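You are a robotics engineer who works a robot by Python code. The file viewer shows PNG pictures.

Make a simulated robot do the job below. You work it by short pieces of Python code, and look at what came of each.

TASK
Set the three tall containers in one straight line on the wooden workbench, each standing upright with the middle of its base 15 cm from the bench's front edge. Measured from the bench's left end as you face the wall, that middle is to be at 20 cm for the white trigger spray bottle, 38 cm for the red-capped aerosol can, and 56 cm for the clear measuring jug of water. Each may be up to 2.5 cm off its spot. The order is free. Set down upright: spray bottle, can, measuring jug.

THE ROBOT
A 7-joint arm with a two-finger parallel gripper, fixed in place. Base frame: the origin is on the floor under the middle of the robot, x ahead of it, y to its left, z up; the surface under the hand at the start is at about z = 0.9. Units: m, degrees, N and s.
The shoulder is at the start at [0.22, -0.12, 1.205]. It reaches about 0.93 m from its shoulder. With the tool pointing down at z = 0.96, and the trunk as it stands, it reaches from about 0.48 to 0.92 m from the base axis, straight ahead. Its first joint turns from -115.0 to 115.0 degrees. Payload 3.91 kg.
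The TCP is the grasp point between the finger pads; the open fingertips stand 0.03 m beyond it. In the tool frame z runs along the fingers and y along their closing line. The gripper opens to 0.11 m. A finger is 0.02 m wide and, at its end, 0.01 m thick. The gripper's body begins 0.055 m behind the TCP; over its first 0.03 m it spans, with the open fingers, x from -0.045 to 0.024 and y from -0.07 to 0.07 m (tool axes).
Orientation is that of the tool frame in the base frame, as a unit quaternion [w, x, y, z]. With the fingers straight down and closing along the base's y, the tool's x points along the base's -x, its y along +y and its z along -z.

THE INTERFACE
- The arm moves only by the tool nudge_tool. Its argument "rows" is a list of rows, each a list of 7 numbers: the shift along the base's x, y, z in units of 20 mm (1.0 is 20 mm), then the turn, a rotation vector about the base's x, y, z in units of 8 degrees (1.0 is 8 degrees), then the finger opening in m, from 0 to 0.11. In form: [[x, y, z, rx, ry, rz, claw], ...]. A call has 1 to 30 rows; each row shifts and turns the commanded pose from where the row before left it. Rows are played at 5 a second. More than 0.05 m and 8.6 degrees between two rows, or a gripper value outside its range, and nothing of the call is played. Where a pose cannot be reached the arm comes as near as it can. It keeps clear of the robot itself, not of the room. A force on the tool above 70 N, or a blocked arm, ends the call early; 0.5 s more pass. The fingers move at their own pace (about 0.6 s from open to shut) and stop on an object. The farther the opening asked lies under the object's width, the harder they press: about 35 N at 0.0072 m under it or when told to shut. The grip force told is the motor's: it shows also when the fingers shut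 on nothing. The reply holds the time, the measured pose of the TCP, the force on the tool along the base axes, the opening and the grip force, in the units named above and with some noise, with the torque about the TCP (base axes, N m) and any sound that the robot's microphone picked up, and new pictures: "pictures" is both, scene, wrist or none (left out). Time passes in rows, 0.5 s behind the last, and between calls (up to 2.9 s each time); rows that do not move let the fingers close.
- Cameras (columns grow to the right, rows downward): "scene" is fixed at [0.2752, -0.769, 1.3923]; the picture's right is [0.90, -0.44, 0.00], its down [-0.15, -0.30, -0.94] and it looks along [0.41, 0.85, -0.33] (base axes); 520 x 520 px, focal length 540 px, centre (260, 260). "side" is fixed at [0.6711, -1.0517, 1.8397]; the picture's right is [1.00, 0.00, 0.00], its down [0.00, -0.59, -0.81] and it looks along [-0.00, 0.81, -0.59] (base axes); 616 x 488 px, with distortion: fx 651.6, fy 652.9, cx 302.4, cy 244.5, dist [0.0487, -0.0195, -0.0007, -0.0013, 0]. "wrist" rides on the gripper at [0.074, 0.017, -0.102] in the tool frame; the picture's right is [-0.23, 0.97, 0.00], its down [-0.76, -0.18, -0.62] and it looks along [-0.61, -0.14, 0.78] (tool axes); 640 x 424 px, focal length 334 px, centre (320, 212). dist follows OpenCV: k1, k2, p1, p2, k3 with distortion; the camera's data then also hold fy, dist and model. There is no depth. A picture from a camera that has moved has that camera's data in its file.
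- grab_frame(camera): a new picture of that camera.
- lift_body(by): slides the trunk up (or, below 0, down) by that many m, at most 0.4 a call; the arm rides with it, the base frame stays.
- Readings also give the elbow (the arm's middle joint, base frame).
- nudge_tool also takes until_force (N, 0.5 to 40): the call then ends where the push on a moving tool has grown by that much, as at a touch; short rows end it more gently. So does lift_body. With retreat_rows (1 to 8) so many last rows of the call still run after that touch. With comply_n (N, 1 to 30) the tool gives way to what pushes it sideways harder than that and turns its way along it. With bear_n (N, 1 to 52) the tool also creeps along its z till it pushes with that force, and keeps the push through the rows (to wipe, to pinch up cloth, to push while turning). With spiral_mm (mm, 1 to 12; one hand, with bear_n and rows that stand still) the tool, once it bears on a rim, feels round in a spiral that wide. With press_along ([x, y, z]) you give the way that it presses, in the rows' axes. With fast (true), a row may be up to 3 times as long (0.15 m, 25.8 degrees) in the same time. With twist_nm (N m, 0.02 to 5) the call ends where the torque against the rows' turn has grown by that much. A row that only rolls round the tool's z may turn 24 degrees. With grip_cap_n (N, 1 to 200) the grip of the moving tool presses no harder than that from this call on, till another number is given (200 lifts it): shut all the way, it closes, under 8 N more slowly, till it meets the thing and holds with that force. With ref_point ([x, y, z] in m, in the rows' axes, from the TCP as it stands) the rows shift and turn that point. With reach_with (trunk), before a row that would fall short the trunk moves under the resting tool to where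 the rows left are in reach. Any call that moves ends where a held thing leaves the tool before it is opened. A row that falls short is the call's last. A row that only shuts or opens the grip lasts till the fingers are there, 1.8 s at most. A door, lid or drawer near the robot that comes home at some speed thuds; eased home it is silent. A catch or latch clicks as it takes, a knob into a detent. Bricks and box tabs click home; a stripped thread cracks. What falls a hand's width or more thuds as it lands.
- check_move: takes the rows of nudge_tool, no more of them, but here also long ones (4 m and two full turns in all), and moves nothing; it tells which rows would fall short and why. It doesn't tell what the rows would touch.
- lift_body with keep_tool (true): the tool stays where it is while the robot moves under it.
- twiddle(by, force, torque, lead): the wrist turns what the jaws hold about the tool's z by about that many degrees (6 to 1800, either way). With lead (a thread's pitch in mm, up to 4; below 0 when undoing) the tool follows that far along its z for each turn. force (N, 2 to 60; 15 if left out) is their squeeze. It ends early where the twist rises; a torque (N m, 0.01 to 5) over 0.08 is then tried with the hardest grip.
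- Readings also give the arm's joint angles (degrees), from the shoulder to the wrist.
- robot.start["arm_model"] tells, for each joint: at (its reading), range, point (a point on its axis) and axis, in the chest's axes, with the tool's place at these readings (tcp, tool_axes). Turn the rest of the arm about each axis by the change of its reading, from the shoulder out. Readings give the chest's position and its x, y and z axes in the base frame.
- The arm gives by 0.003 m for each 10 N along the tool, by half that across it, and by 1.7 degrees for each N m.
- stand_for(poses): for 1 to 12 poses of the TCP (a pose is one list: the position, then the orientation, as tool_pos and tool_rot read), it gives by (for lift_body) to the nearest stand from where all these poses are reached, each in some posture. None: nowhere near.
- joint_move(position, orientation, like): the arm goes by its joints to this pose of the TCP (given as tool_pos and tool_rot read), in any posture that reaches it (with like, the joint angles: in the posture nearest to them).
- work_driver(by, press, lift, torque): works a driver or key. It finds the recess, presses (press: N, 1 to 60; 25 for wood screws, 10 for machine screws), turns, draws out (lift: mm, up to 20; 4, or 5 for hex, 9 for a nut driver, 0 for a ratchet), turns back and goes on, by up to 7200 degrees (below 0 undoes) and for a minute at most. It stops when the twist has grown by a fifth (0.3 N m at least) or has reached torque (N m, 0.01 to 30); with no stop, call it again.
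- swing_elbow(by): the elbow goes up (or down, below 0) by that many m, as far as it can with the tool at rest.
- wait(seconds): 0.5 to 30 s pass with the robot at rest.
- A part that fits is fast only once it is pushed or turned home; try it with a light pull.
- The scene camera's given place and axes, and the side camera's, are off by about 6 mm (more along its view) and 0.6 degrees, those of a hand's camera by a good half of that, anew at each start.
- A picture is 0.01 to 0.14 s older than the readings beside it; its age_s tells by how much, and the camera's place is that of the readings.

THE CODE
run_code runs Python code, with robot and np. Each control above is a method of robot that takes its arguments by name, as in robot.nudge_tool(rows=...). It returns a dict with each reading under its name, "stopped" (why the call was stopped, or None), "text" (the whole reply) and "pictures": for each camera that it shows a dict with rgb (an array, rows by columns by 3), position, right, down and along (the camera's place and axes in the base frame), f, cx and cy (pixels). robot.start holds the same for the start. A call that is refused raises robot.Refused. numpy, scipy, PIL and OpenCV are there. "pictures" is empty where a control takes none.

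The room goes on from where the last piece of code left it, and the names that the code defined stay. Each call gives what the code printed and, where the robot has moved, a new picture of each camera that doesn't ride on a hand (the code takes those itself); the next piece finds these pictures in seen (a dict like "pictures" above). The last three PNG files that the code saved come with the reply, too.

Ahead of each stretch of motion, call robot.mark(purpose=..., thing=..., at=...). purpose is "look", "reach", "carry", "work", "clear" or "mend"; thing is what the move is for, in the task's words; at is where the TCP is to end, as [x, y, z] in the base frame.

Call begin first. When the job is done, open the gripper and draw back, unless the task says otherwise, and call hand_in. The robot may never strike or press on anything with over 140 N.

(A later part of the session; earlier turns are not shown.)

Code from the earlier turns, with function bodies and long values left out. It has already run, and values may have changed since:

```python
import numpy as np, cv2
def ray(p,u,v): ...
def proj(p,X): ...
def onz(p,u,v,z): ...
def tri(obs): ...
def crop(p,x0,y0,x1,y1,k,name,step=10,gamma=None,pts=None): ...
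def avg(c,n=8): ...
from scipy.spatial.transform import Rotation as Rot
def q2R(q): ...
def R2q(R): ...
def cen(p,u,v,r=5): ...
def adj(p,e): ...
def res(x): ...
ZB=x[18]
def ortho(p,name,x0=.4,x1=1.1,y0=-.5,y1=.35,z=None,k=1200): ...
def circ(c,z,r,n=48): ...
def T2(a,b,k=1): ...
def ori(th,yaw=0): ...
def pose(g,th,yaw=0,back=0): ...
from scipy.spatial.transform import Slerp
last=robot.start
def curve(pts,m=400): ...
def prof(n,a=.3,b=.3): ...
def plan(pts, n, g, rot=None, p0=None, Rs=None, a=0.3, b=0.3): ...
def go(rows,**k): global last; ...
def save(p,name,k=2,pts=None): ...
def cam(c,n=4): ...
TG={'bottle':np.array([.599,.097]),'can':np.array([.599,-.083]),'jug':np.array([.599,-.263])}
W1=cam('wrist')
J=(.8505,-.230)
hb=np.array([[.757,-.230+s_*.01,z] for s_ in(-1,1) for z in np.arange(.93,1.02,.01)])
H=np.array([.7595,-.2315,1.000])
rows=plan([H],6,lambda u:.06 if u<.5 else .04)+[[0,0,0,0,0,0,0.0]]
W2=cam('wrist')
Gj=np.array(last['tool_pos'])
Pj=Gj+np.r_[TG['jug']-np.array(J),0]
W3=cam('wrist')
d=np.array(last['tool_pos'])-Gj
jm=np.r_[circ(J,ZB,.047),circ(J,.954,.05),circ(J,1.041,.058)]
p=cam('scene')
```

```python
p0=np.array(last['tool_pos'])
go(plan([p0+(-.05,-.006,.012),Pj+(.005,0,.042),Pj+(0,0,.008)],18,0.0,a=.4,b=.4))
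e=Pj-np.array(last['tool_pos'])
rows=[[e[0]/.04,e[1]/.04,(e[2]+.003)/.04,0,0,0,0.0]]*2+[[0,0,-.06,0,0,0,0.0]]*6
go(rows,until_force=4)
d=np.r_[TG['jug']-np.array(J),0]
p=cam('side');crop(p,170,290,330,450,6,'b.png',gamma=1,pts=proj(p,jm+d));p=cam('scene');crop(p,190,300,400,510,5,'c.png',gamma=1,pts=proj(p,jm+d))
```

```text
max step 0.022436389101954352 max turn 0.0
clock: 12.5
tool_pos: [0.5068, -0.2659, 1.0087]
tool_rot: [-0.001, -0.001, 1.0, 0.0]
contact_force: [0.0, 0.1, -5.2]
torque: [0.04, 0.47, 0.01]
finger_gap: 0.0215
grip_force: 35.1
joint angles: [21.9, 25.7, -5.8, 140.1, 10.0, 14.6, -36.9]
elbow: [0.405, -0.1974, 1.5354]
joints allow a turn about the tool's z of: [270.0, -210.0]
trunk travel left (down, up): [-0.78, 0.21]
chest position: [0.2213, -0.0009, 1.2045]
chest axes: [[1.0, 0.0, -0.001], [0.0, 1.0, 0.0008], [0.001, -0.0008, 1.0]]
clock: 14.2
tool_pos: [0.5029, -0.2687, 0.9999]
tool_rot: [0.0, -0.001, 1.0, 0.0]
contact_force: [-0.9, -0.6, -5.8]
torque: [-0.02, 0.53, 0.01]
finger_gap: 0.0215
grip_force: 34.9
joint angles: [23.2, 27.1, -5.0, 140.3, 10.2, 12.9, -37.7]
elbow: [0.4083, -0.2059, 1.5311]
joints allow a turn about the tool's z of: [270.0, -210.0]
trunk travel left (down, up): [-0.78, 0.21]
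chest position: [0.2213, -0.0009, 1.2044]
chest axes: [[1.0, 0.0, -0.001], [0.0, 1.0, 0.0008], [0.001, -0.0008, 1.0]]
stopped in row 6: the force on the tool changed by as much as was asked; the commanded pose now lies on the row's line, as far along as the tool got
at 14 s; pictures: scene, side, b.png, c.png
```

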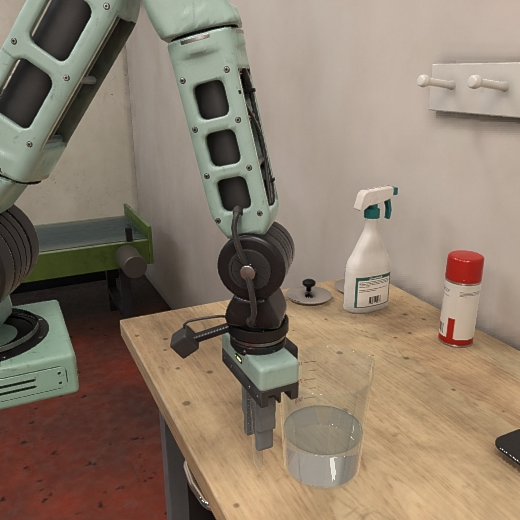

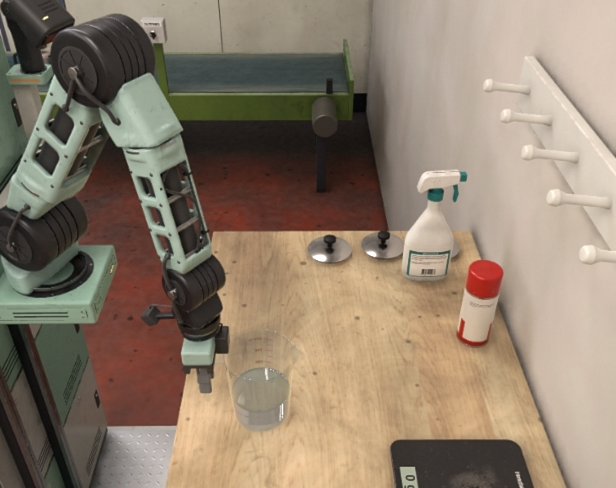

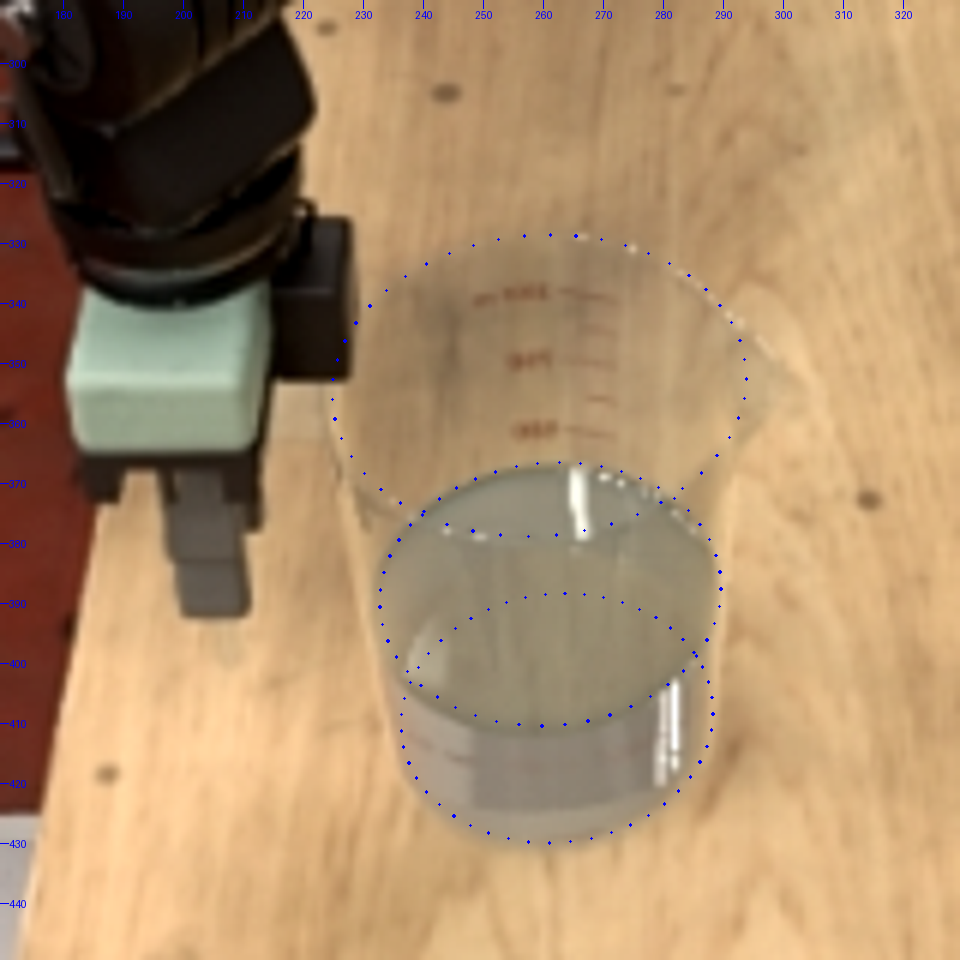

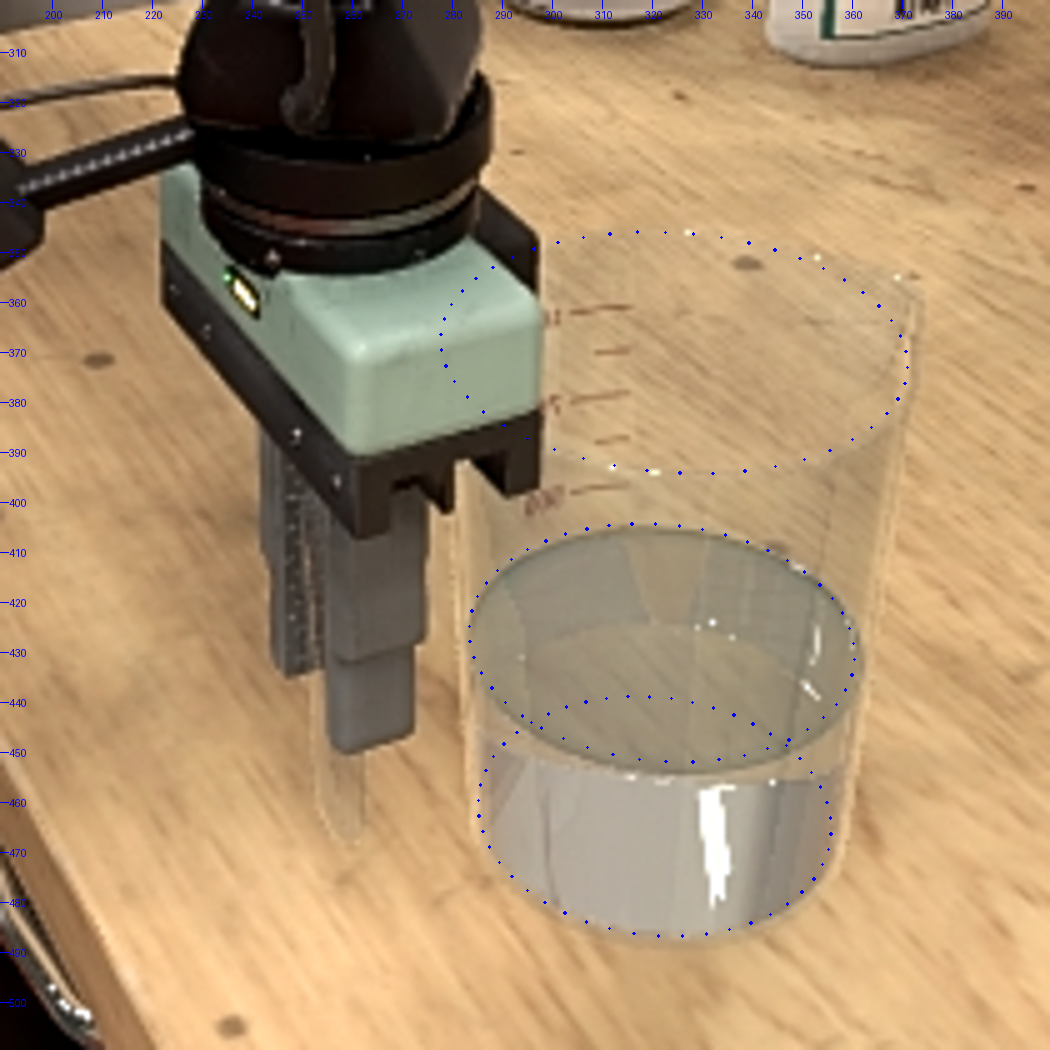

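```python
go([[0,0,-.055,0,0,0,0.0]])
def rows_between(poses,g=.11):
    p=np.array(last['tool_pos']);R=q2R(last['tool_rot']);out=[]
    for q in poses:
        p2=np.array(q[:3]);R2=q2R(q[3:]);out.append([*map(float,(p2-p)/.02),*map(float,(R2*R.inv()).as_rotvec(degrees=True)/8),g]);p,R=p2,R2
    return out
C=np.array([1.019,-.075,1.0]);B=np.array([.951,.122,.99])
for yw in (-40,-50):
  ps=[pose((.503,-.269,1.1),0),pose((.7,-.12,1.13),25),pose(C,60,0,.09),pose(C,60,0,.015),pose(C+(0,0,.04),60,0,.015),pose((*TG['can'],1.04),60,yw,.015),pose((*TG['can'],1.0),60,yw,.015),pose((*TG['can'],1.0),60,yw,.1),
    pose((.62,.07,1.1),60,-25),pose(B,65,0,.12),pose(B,65,0,.015),pose(B+(0,0,.04),65,0,.015),pose((*TG['bottle'],1.03),65,-20,.015),pose((*TG['bottle'],.99),65,-20,.015),pose((*TG['bottle'],.99),65,-20,.11),pose((*TG['bottle'],1.2),65,-20,.11)]
  print(yw,robot.check_move(rows=rows_between(ps))['text'])
```

```text
clock: 14.8
tool_pos: [0.5048, -0.2684, 0.9991]
tool_rot: [0.002, 0.0, 1.0, -0.001]
contact_force: [-2.4, -0.2, -0.4]
torque: [-0.03, 0.41, 0.01]
finger_gap: 0.0215
grip_force: 35.1
joint angles: [23.1, 27.2, -4.9, 140.3, 10.3, 12.7, -37.6]
elbow: [0.4065, -0.2055, 1.5283]
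joints allow a turn about the tool's z of: [270.0, -210.0]
trunk travel left (down, up): [-0.78, 0.21]
chest position: [0.2211, -0.0009, 1.2046]
chest axes: [[1.0, 0.0, -0.0008], [0.0, 1.0, 0.0008], [0.0008, -0.0008, 1.0]]
-40 would fall short: row 8 (row 8: joint 4 at its end (1 is at the shoulder); short by 0.022 m and 0.0 degrees; another posture of the arm reaches the last pose; with reach_with the robot looks for a place from which the rows are in reach)
-50 every row is in reach
at 15 s; pictures: scene, side
```

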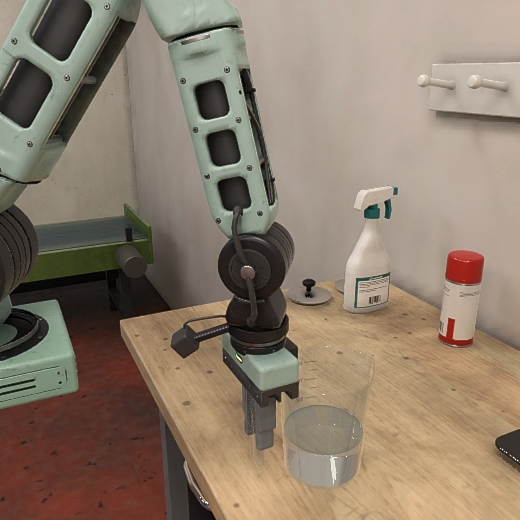

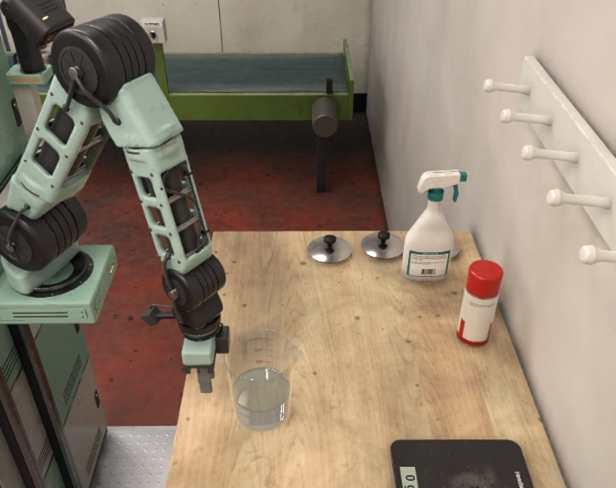

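```python
p0=np.array(last['tool_pos']);up=p0+(0,0,.095)
robot.mark(purpose='clear',thing='clear measuring jug of water',at=up.tolist())
go([[0,0,0,0,0,0,.06]]+plan([up],5,.06))
Gc=np.array(pose(C,60,0,.015)[:3]);pre=np.array(pose(C,60,0,.085)[:3]);far=np.array(pose(C,60,0,.25)[:3])
def turn(R1,a=0,b=1):
    S=Slerp([0,1],Rot.concatenate([q2R(last['tool_rot']),R1]))
    def f(u):
        t=np.clip((u-a)/(b-a),0,1);return S(.5*t+.5*t*t*(3-2*t))
    return f
rows=plan([(.54,-.2,1.15),far,pre],18,lambda u:.06 if u<.3 else .1,rot=turn(ori(60),.12,.9))
c=robot.check_move(rows=rows)['text'];print(c)
if c.startswith('every'):
    robot.mark(purpose='reach',thing='red-capped aerosol can',at=Gc.tolist())
    go(rows)
    cm=np.r_[circ(C,ZB,.032),circ(C,1.025,.032),circ(C,1.068,.032)]
    p=cam('wrist');W4=p;save(p,'a.png',pts=proj(p,cm))
```

```text
max step 0.025626453622032752 max turn 0.0
clock: 17.2
tool_pos: [0.504, -0.2681, 1.0959]
tool_rot: [0.002, 0.0, 1.0, 0.0]
contact_force: [-0.8, 0.6, -0.3]
torque: [0.0, 0.0, 0.0]
finger_gap: 0.0598
grip_force: 0.0
joint angles: [18.0, 11.5, -10.5, 137.7, 4.3, 30.9, -32.1]
elbow: [0.3249, -0.1602, 1.5714]
joints allow a turn about the tool's z of: [270.0, -210.0]
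trunk travel left (down, up): [-0.78, 0.21]
chest position: [0.221, -0.0008, 1.2045]
chest axes: [[1.0, 0.0, -0.0007], [0.0, 1.0, 0.0007], [0.0007, -0.0007, 1.0]]
max step 0.03977586393265938 max turn 7.213611905986586
every row is in reach
clock: 21.3
tool_pos: [0.9479, -0.0753, 1.0417]
tool_rot: [0.497, 0.0, 0.868, 0.002]
contact_force: [-0.8, -0.1, 0.7]
torque: [-0.02, 0.02, -0.01]
finger_gap: 0.0998
grip_force: 0.1
joint angles: [-7.1, 53.2, -3.6, 92.4, 6.2, -25.1, -0.6]
elbow: [0.5423, -0.0817, 1.4045]
joints allow a turn about the tool's z of: [290.0, -290.0]
trunk travel left (down, up): [-0.78, 0.21]
chest position: [0.2216, -0.0005, 1.2044]
chest axes: [[1.0, 0.0, -0.0012], [0.0, 1.0, 0.0004], [0.0012, -0.0004, 1.0]]
at 21 s; pictures: scene, side, a.png
```

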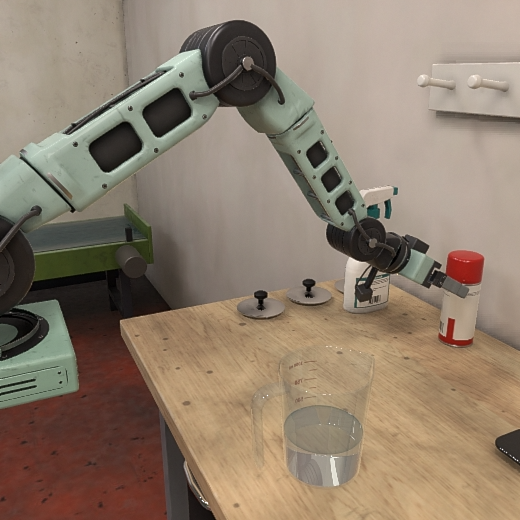

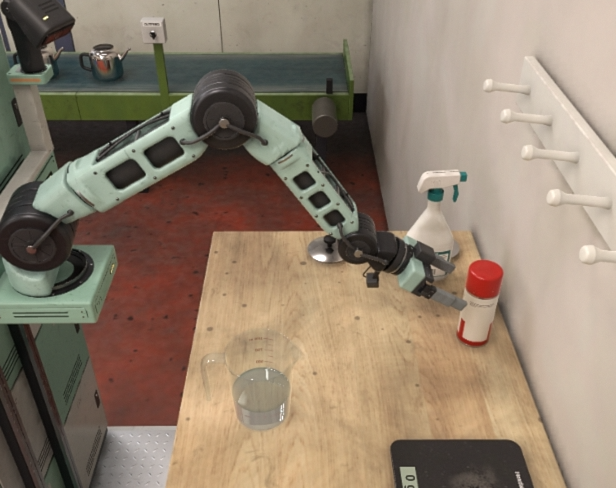

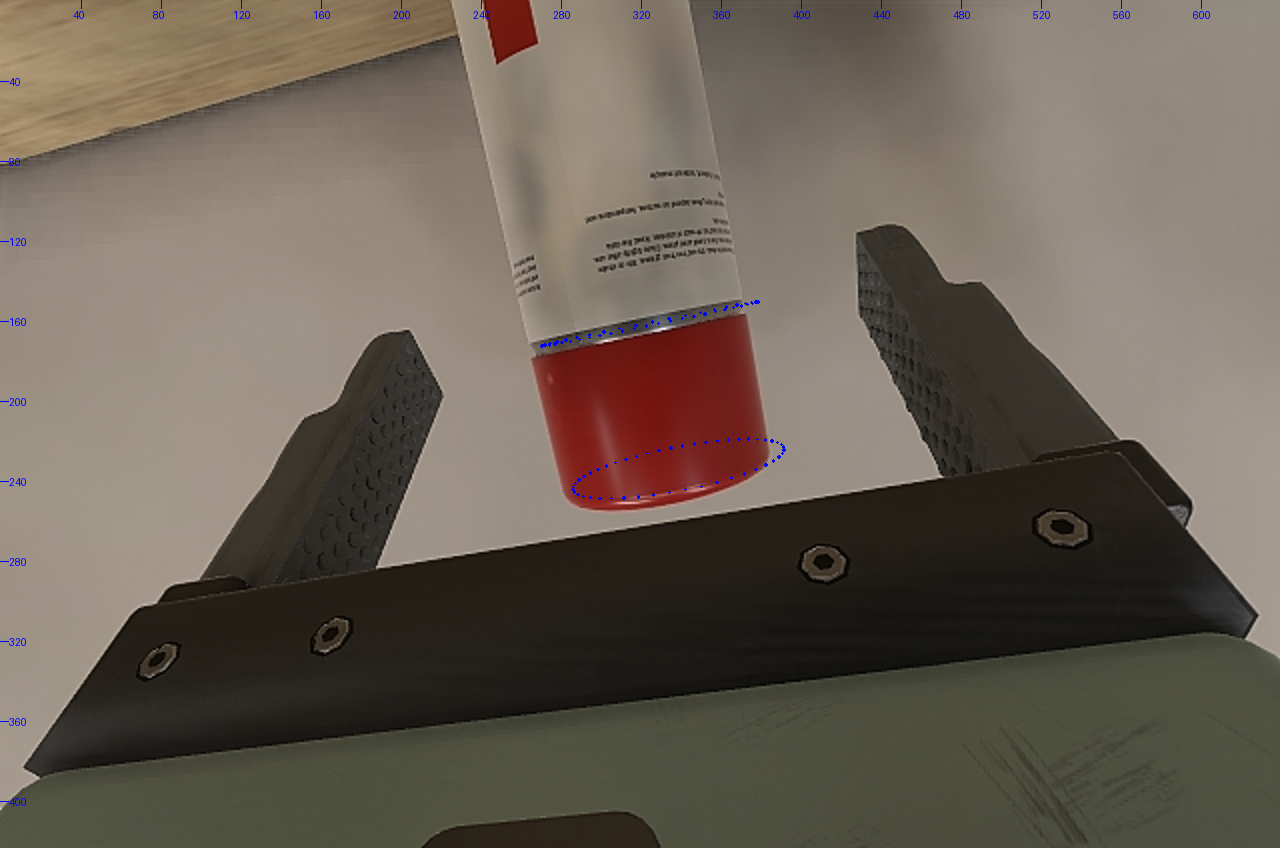

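```python
C=np.array([1.019,-.0785,1.003]);Gc=np.array(pose(C,60,0,.014)[:3])
robot.mark(purpose='reach',thing='red-capped aerosol can',at=Gc.tolist())
go(plan([Gc],6,lambda u:.1 if u<.6 else .082)+[[0,0,0,0,0,0,0.0]])
p=cam('wrist');W5=p;save(p,'a.png')
crop(cam('side'),400,220,530,360,6,'b.png');crop(cam('scene'),380,220,510,360,6,'c.png')
```

```text
max step 0.01506963590088466 max turn 0.0
clock: 24.4
tool_pos: [1.0055, -0.0781, 1.0095]
tool_rot: [0.496, 0.0, 0.868, 0.002]
contact_force: [-0.8, -0.9, -0.2]
torque: [0.04, 0.05, 0.02]
finger_gap: 0.0652
grip_force: 35.0
joint angles: [-6.2, 63.1, -3.8, 75.9, 6.4, -18.4, -0.8]
elbow: [0.5767, -0.0841, 1.343]
joints allow a turn about the tool's z of: [300.0, -280.0]
trunk travel left (down, up): [-0.78, 0.21]
chest position: [0.2218, -0.0005, 1.2044]
chest axes: [[1.0, 0.0, -0.0014], [0.0, 1.0, 0.0004], [0.0014, -0.0004, 1.0]]
at 24 s; pictures: scene, side, a.png, b.png, c.png
```

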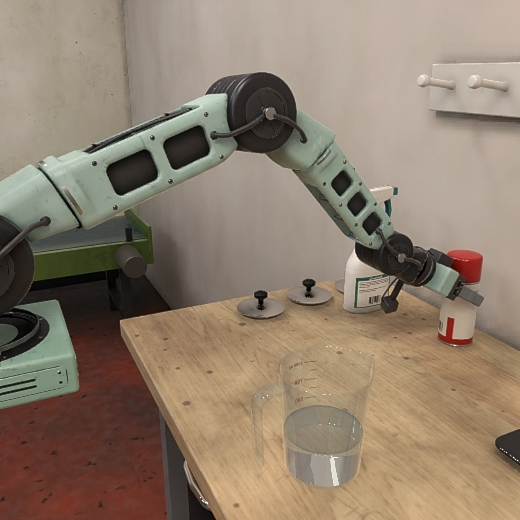

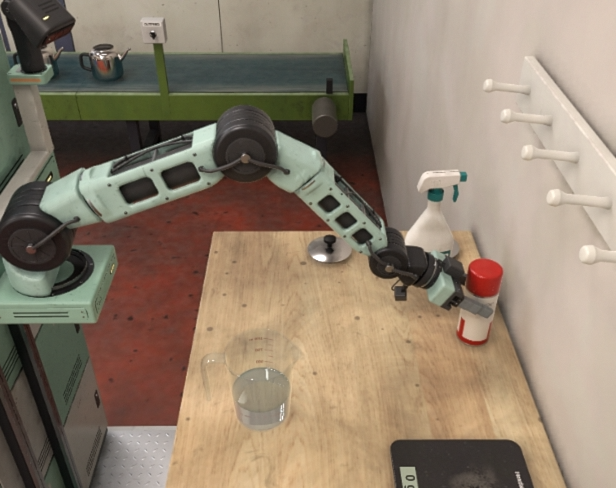

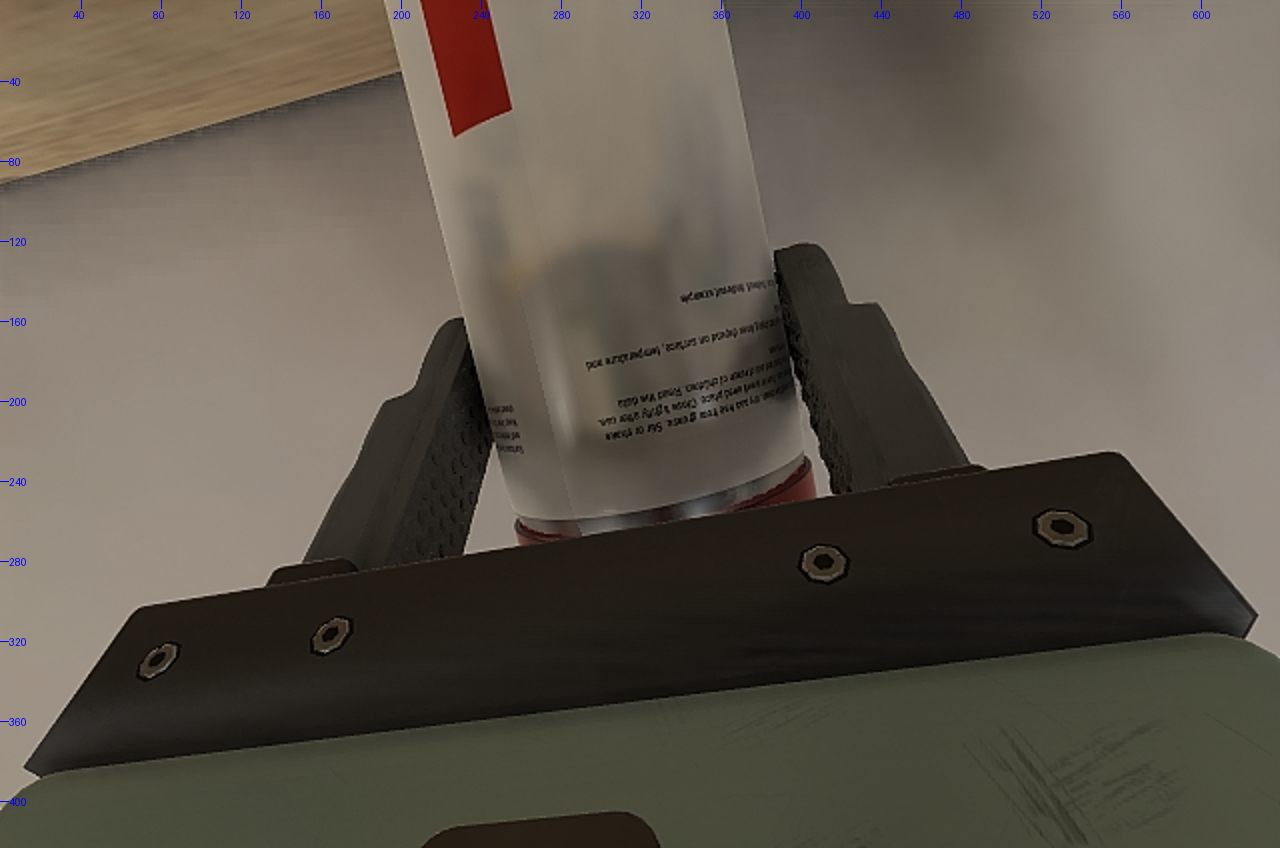

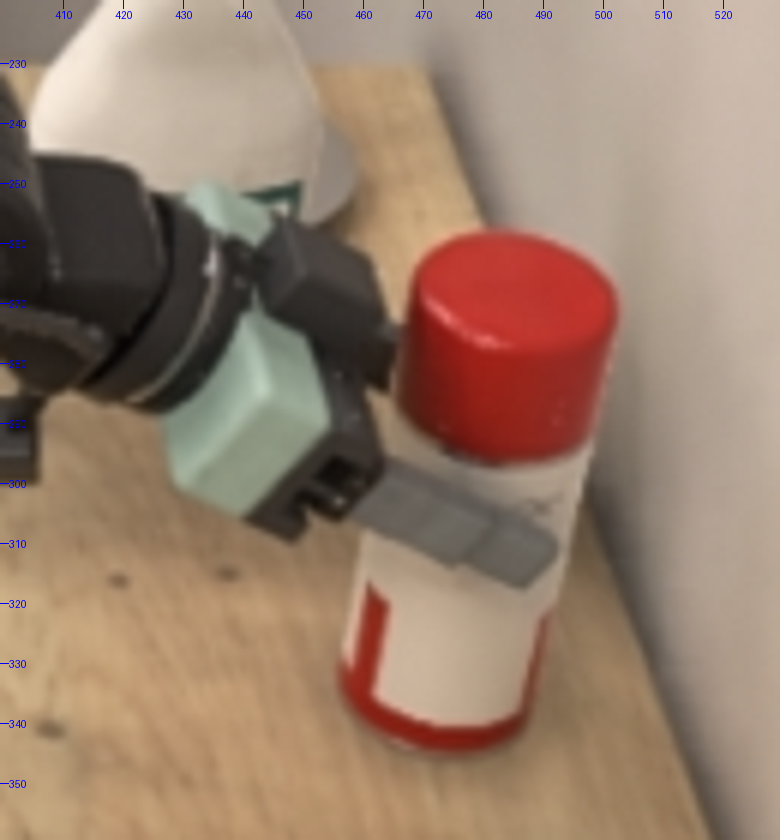

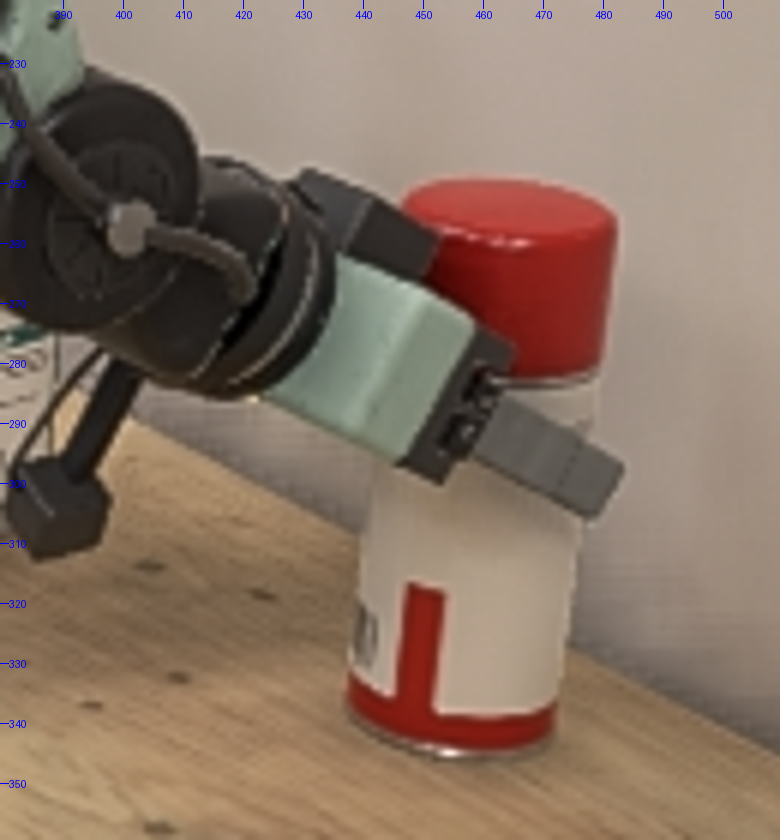

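```python
Gc=np.array(last['tool_pos']);Rc=q2R(last['tool_rot']);Z=Rot.from_euler('z',-52,degrees=True)
Pc=np.r_[TG['can'],Gc[2]]+Z.apply([-.0115,0,0]);print(Pc)
rows=plan([Gc+(0,0,.045),Gc+(-.1,0,.05),Pc+(.1,0,.05),Pc+(0,0,.045),Pc+(0,0,.008)],22,0.0,rot=turn(Z*Rc,.2,.9))
c=robot.check_move(rows=rows)['text'];print(c)
if c.startswith('every'):
    robot.mark(purpose='carry',thing='red-capped aerosol can',at=Pc.tolist())
    go(rows)
    dz=last['tool_pos'][2]-Gc[2]
    cm=np.r_[circ(TG['can'],ZB,.0325),circ(TG['can'],1.068,.0325)]
    p=cam('wrist');save(p,'a.png')
    p=cam('side');crop(p,190,220,330,370,6,'b.png',pts=proj(p,cm+(0,0,dz)));p=cam('scene');crop(p,190,250,330,420,6,'c.png',pts=proj(p,cm+(0,0,dz)))
```

```text
[ 0.5919 -0.0739  1.0095]
max step 0.028718138760196438 max turn 5.730611273360381
every row is in reach
clock: 29.6
tool_pos: [0.5911, -0.0731, 1.0191]
tool_rot: [0.449, 0.38, 0.778, -0.219]
contact_force: [0.4, 0.2, -3.8]
torque: [0.04, 0.07, -0.01]
finger_gap: 0.0651
grip_force: 35.2
joint angles: [-45.2, 43.3, -10.7, 138.2, 88.5, -52.7, 1.5]
elbow: [0.428, 0.0801, 1.4578]
joints allow a turn about the tool's z of: [170.0, -170.0]
trunk travel left (down, up): [-0.78, 0.21]
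chest position: [0.221, -0.0006, 1.2061]
chest axes: [[1.0, 0.0, -0.0009], [0.0, 1.0, 0.0002], [0.0009, -0.0001, 1.0]]
at 30 s; pictures: scene, side, a.png, b.png, c.png
```

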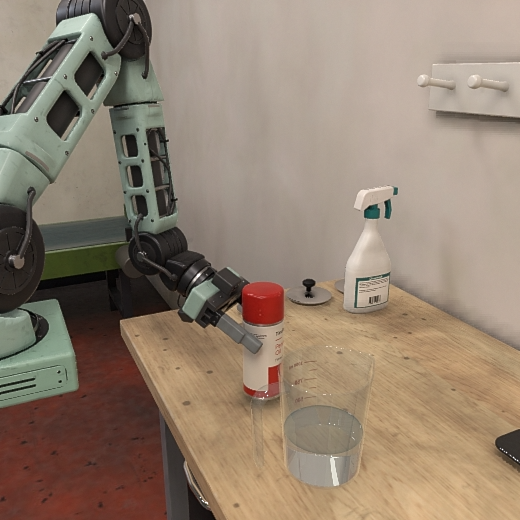

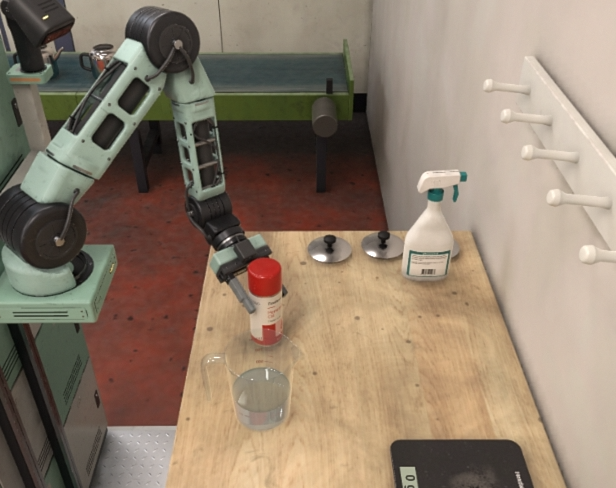

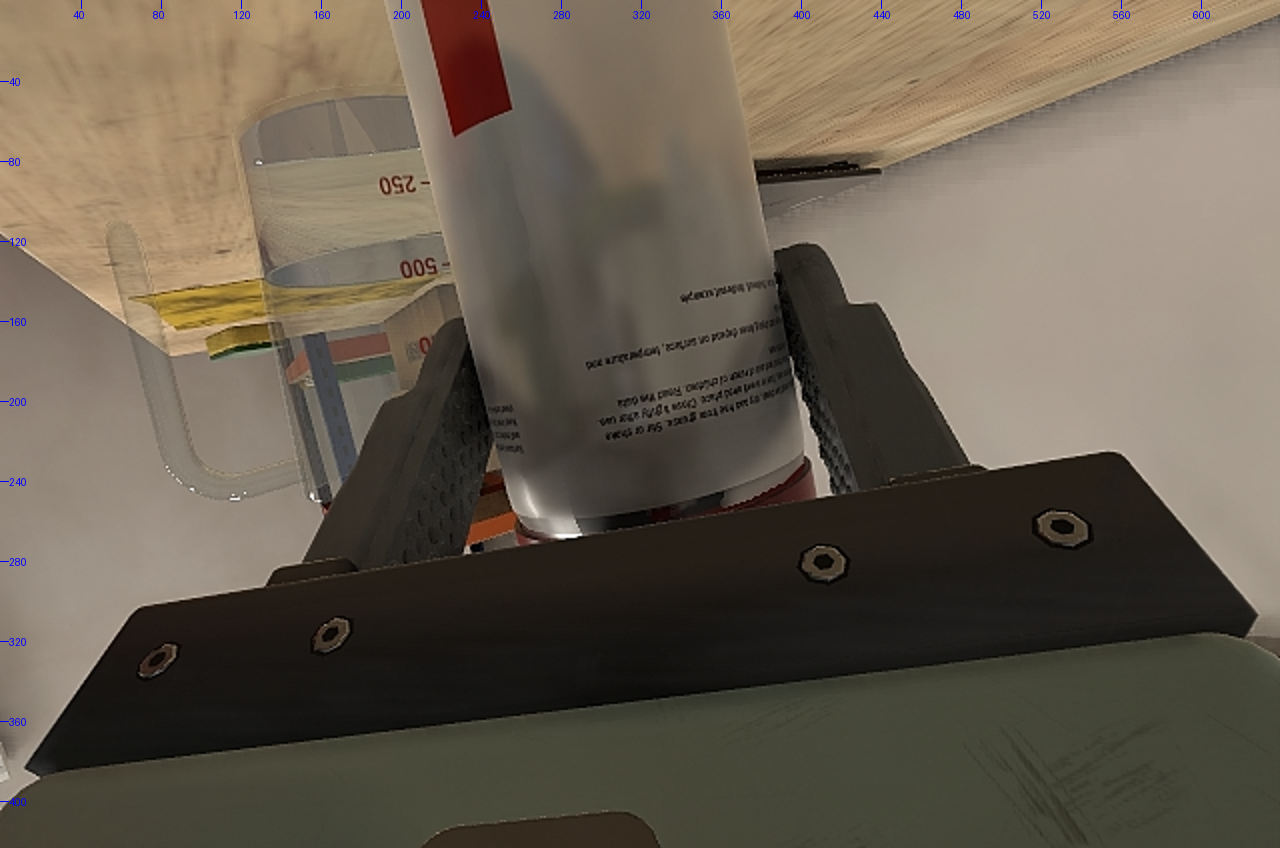

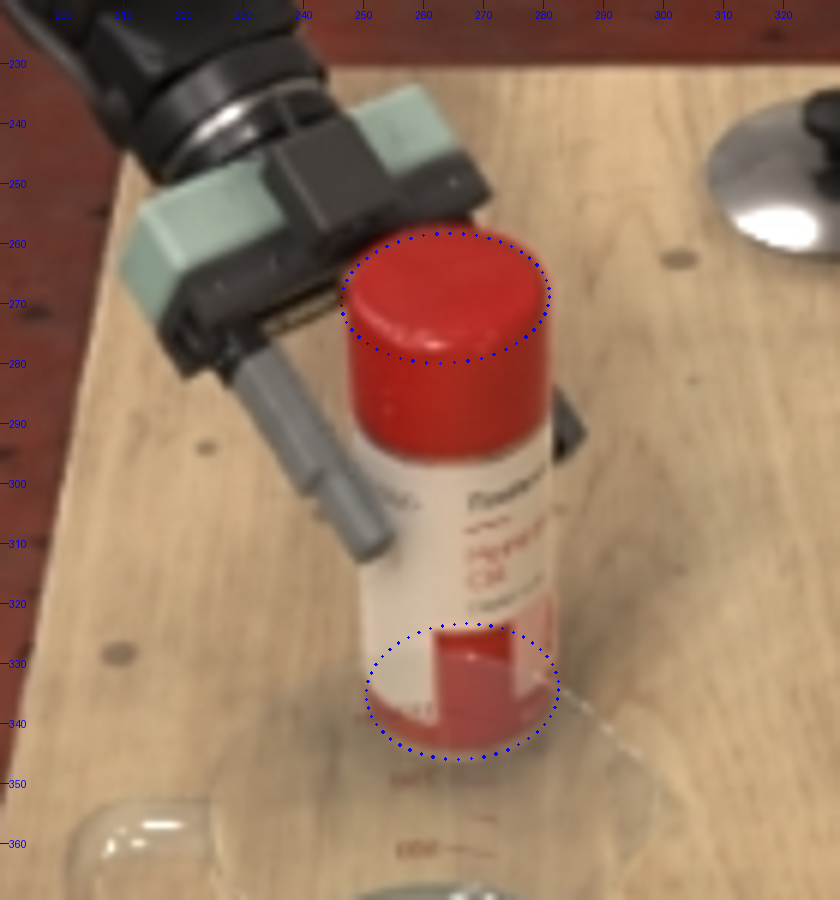

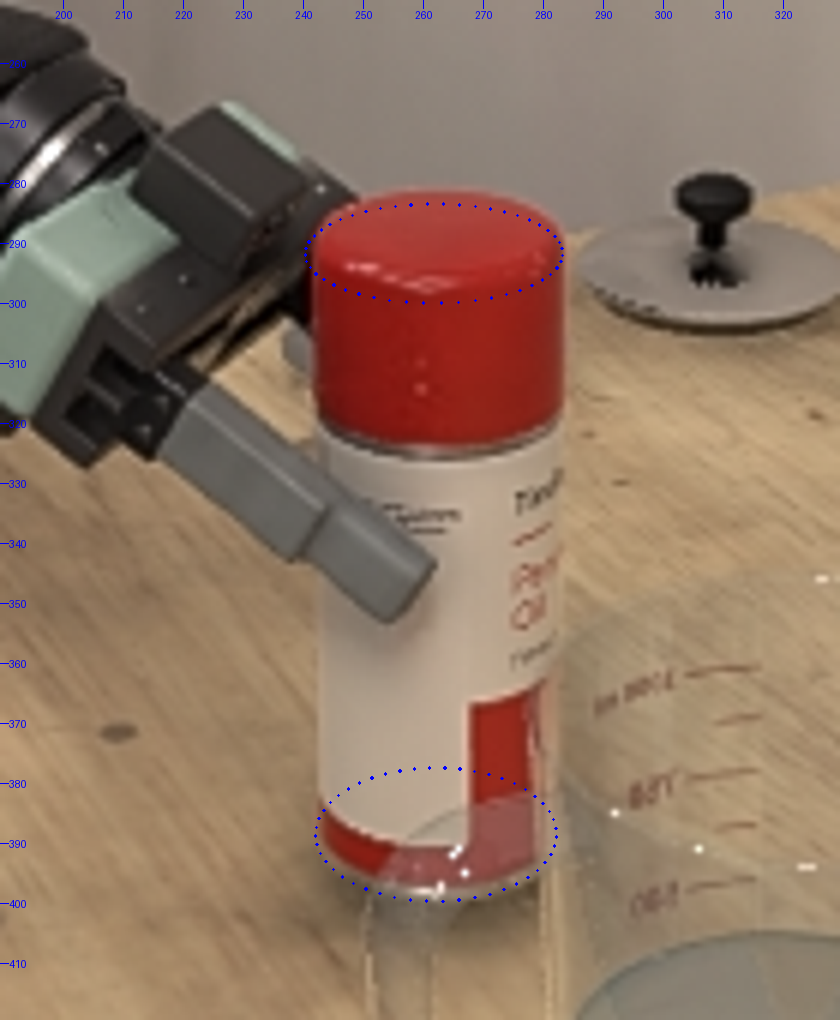

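```python
go([[0,0,-.17,0,0,0,0.0]]*2+[[0,0,-.06,0,0,0,0.0]]*6,until_force=6)
```

```text
clock: 31.6
tool_pos: [0.5899, -0.0731, 1.0089]
tool_rot: [0.451, 0.38, 0.778, -0.219]
contact_force: [0.6, -1.6, -0.8]
torque: [-0.03, -0.06, -0.02]
finger_gap: 0.0651
grip_force: 34.7
joint angles: [-45.3, 45.2, -10.4, 137.7, 87.9, -52.8, 3.3]
elbow: [0.437, 0.0864, 1.4468]
joints allow a turn about the tool's z of: [170.0, -170.0]
trunk travel left (down, up): [-0.781, 0.209]
chest position: [0.221, -0.0006, 1.2061]
chest axes: [[1.0, 0.0, -0.0009], [0.0, 1.0, 0.0002], [0.0009, -0.0002, 1.0]]
stopped in row 7: the force on the tool changed by as much as was asked; the commanded pose now lies on the row's line, as far along as the tool got
at 32 s; pictures: scene, side
```

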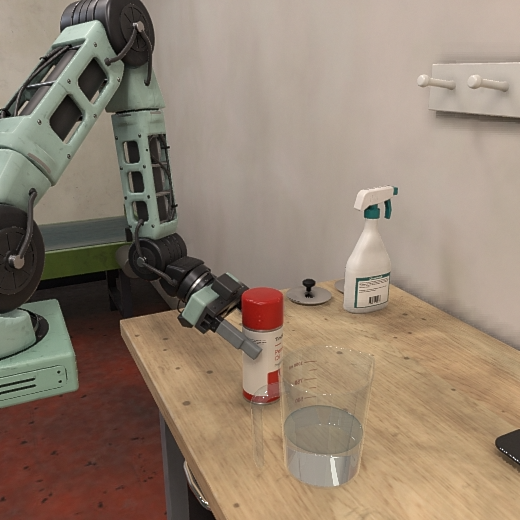

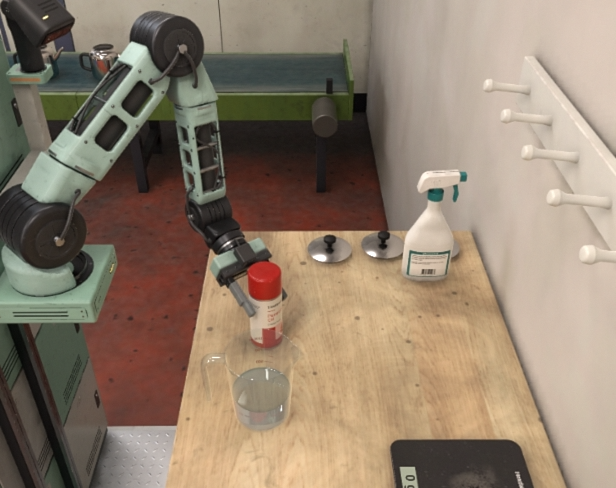

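```python
p0=np.array(last['tool_pos']);bk=p0-.09*q2R(last['tool_rot']).apply([0,0,1])
robot.mark(purpose='clear',thing='red-capped aerosol can',at=bk.tolist())
go([[0,0,0,0,0,0,.1]]+plan([bk],5,.1))
B=np.array([.950,.119,.985])
Gb=np.array(pose(B,65,0,.016)[:3]);pre=np.array(pose(B,65,0,.11)[:3]);far=np.array(pose(B,65,0,.24)[:3])
rows=plan([(.55,.105,1.09),far,pre],15,.1,rot=turn(ori(65),.1,.9))
c=robot.check_move(rows=rows)['text'];print(c)
if c.startswith('every') and not last['stopped']:
    robot.mark(purpose='reach',thing='white trigger spray bottle',at=Gb.tolist())
    go(rows)
    def sup(c,z,a=.051,b=.027,yaw=0,n=48):
        t=np.linspace(0,2*np.pi,n,endpoint=False);e=2/2.8
        P=np.c_[a*np.sign(np.cos(t))*abs(np.cos(t))**e,b*np.sign(np.sin(t))*abs(np.sin(t))**e,np.zeros(n)]
        return Rot.from_euler('z',yaw,degrees=True).apply(P)+(c[0],c[1],z)
    bm=np.r_[sup(B,ZB),sup(B,.985),circ(B,1.105,.017)]
    p=cam('wrist');W6=p;save(p,'a.png',pts=proj(p,bm))
```

```text
max step 0.024277692905083744 max turn 0.0
clock: 33.6
tool_pos: [0.5429, -0.0116, 1.0548]
tool_rot: [0.446, 0.38, 0.78, -0.218]
contact_force: [0.6, -0.3, 0.3]
torque: [-0.02, -0.06, -0.04]
finger_gap: 0.1003
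grip_force: 0.2
joint angles: [-52.4, 36.2, -3.6, 138.4, 105.1, -58.7, -6.8]
elbow: [0.3768, 0.0826, 1.4911]
joints allow a turn about the tool's z of: [180.0, -170.0]
trunk travel left (down, up): [-0.781, 0.209]
chest position: [0.2208, -0.0005, 1.2062]
chest axes: [[1.0, -0.0001, -0.0007], [0.0001, 1.0, 0.0001], [0.0007, -0.0001, 1.0]]
max step 0.03612056160746929 max turn 7.393431359368623
every row is in reach
clock: 37.0
tool_pos: [0.8518, 0.1207, 1.029]
tool_rot: [0.537, 0.001, 0.844, 0.001]
contact_force: [1.4, 0.5, -0.4]
torque: [0.0, 0.02, -0.01]
finger_gap: 0.1003
grip_force: 0.0
joint angles: [-34.6, 53.2, -8.3, 102.0, 37.6, -40.5, -10.4]
elbow: [0.4943, 0.0635, 1.405]
joints allow a turn about the tool's z of: [270.0, -320.0]
trunk travel left (down, up): [-0.781, 0.209]
chest position: [0.2212, -0.0005, 1.2064]
chest axes: [[1.0, -0.0001, -0.0011], [0.0001, 1.0, 0.0001], [0.0011, -0.0001, 1.0]]
at 37 s; pictures: scene, side, a.png
```

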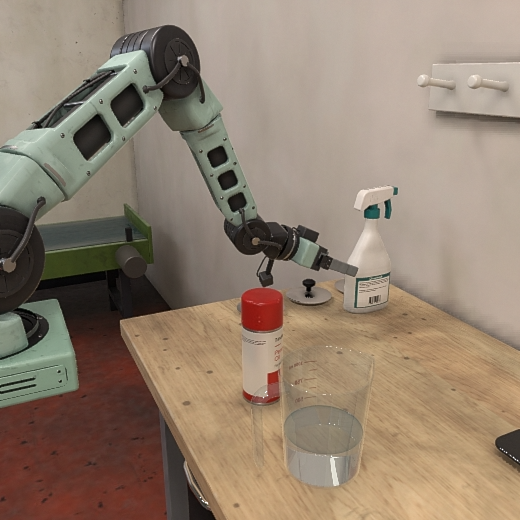

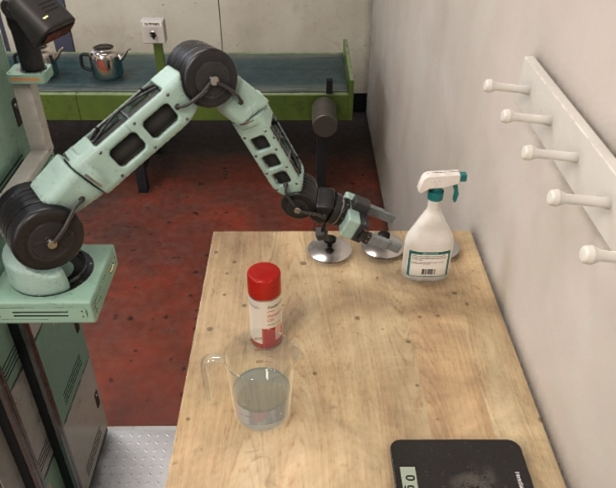

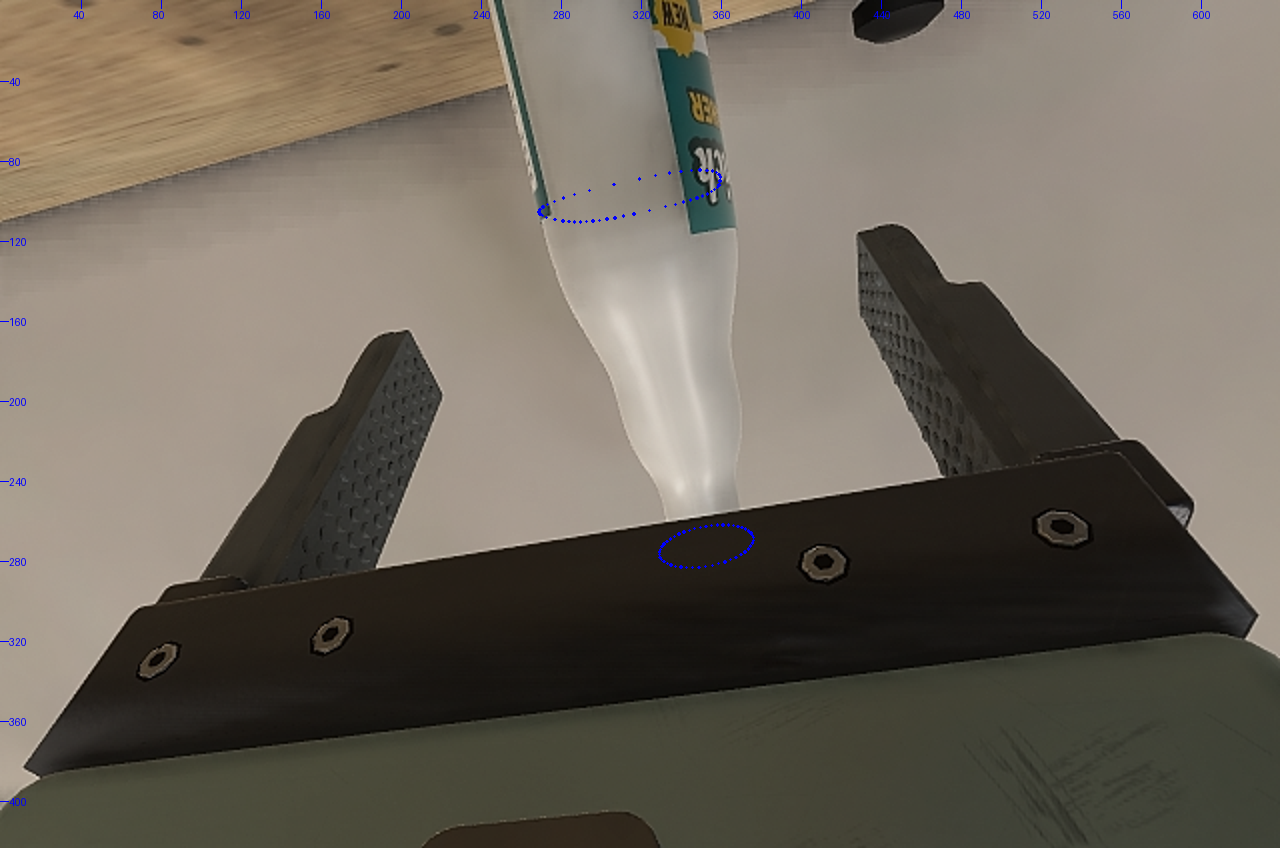

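```python
B=np.array([.950,.119,.977]);Gb=np.array(pose(B,65,0,.016)[:3])
robot.mark(purpose='reach',thing='white trigger spray bottle',at=Gb.tolist())
go(plan([Gb+(.001,.0005,0)],7,lambda u:.1 if u<.6 else .076)+[[0,0,0,0,0,0,0.0]],grip_cap_n=25)
p=cam('wrist');W7=p;save(p,'a.png')
crop(cam('side'),350,160,490,300,6,'b.png');crop(cam('scene'),280,175,420,325,6,'c.png')
```

```text
max step 0.01863932746451095 max turn 0.0
clock: 40.1
tool_pos: [0.934, 0.1184, 0.9842]
tool_rot: [0.537, 0.003, 0.843, 0.0]
contact_force: [0.5, 1.8, 2.1]
torque: [-0.08, 0.03, 0.02]
finger_gap: 0.0562
grip_force: 21.0
joint angles: [-30.5, 65.4, -9.7, 81.9, 38.7, -32.5, -13.6]
elbow: [0.5358, 0.0573, 1.3289]
joints allow a turn about the tool's z of: [270.0, -290.0]
trunk travel left (down, up): [-0.781, 0.209]
chest position: [0.2213, -0.0004, 1.2064]
chest axes: [[1.0, 0.0, -0.0012], [0.0, 1.0, 0.0], [0.0012, 0.0, 1.0]]
at 40 s; pictures: scene, side, a.png, b.png, c.png
```

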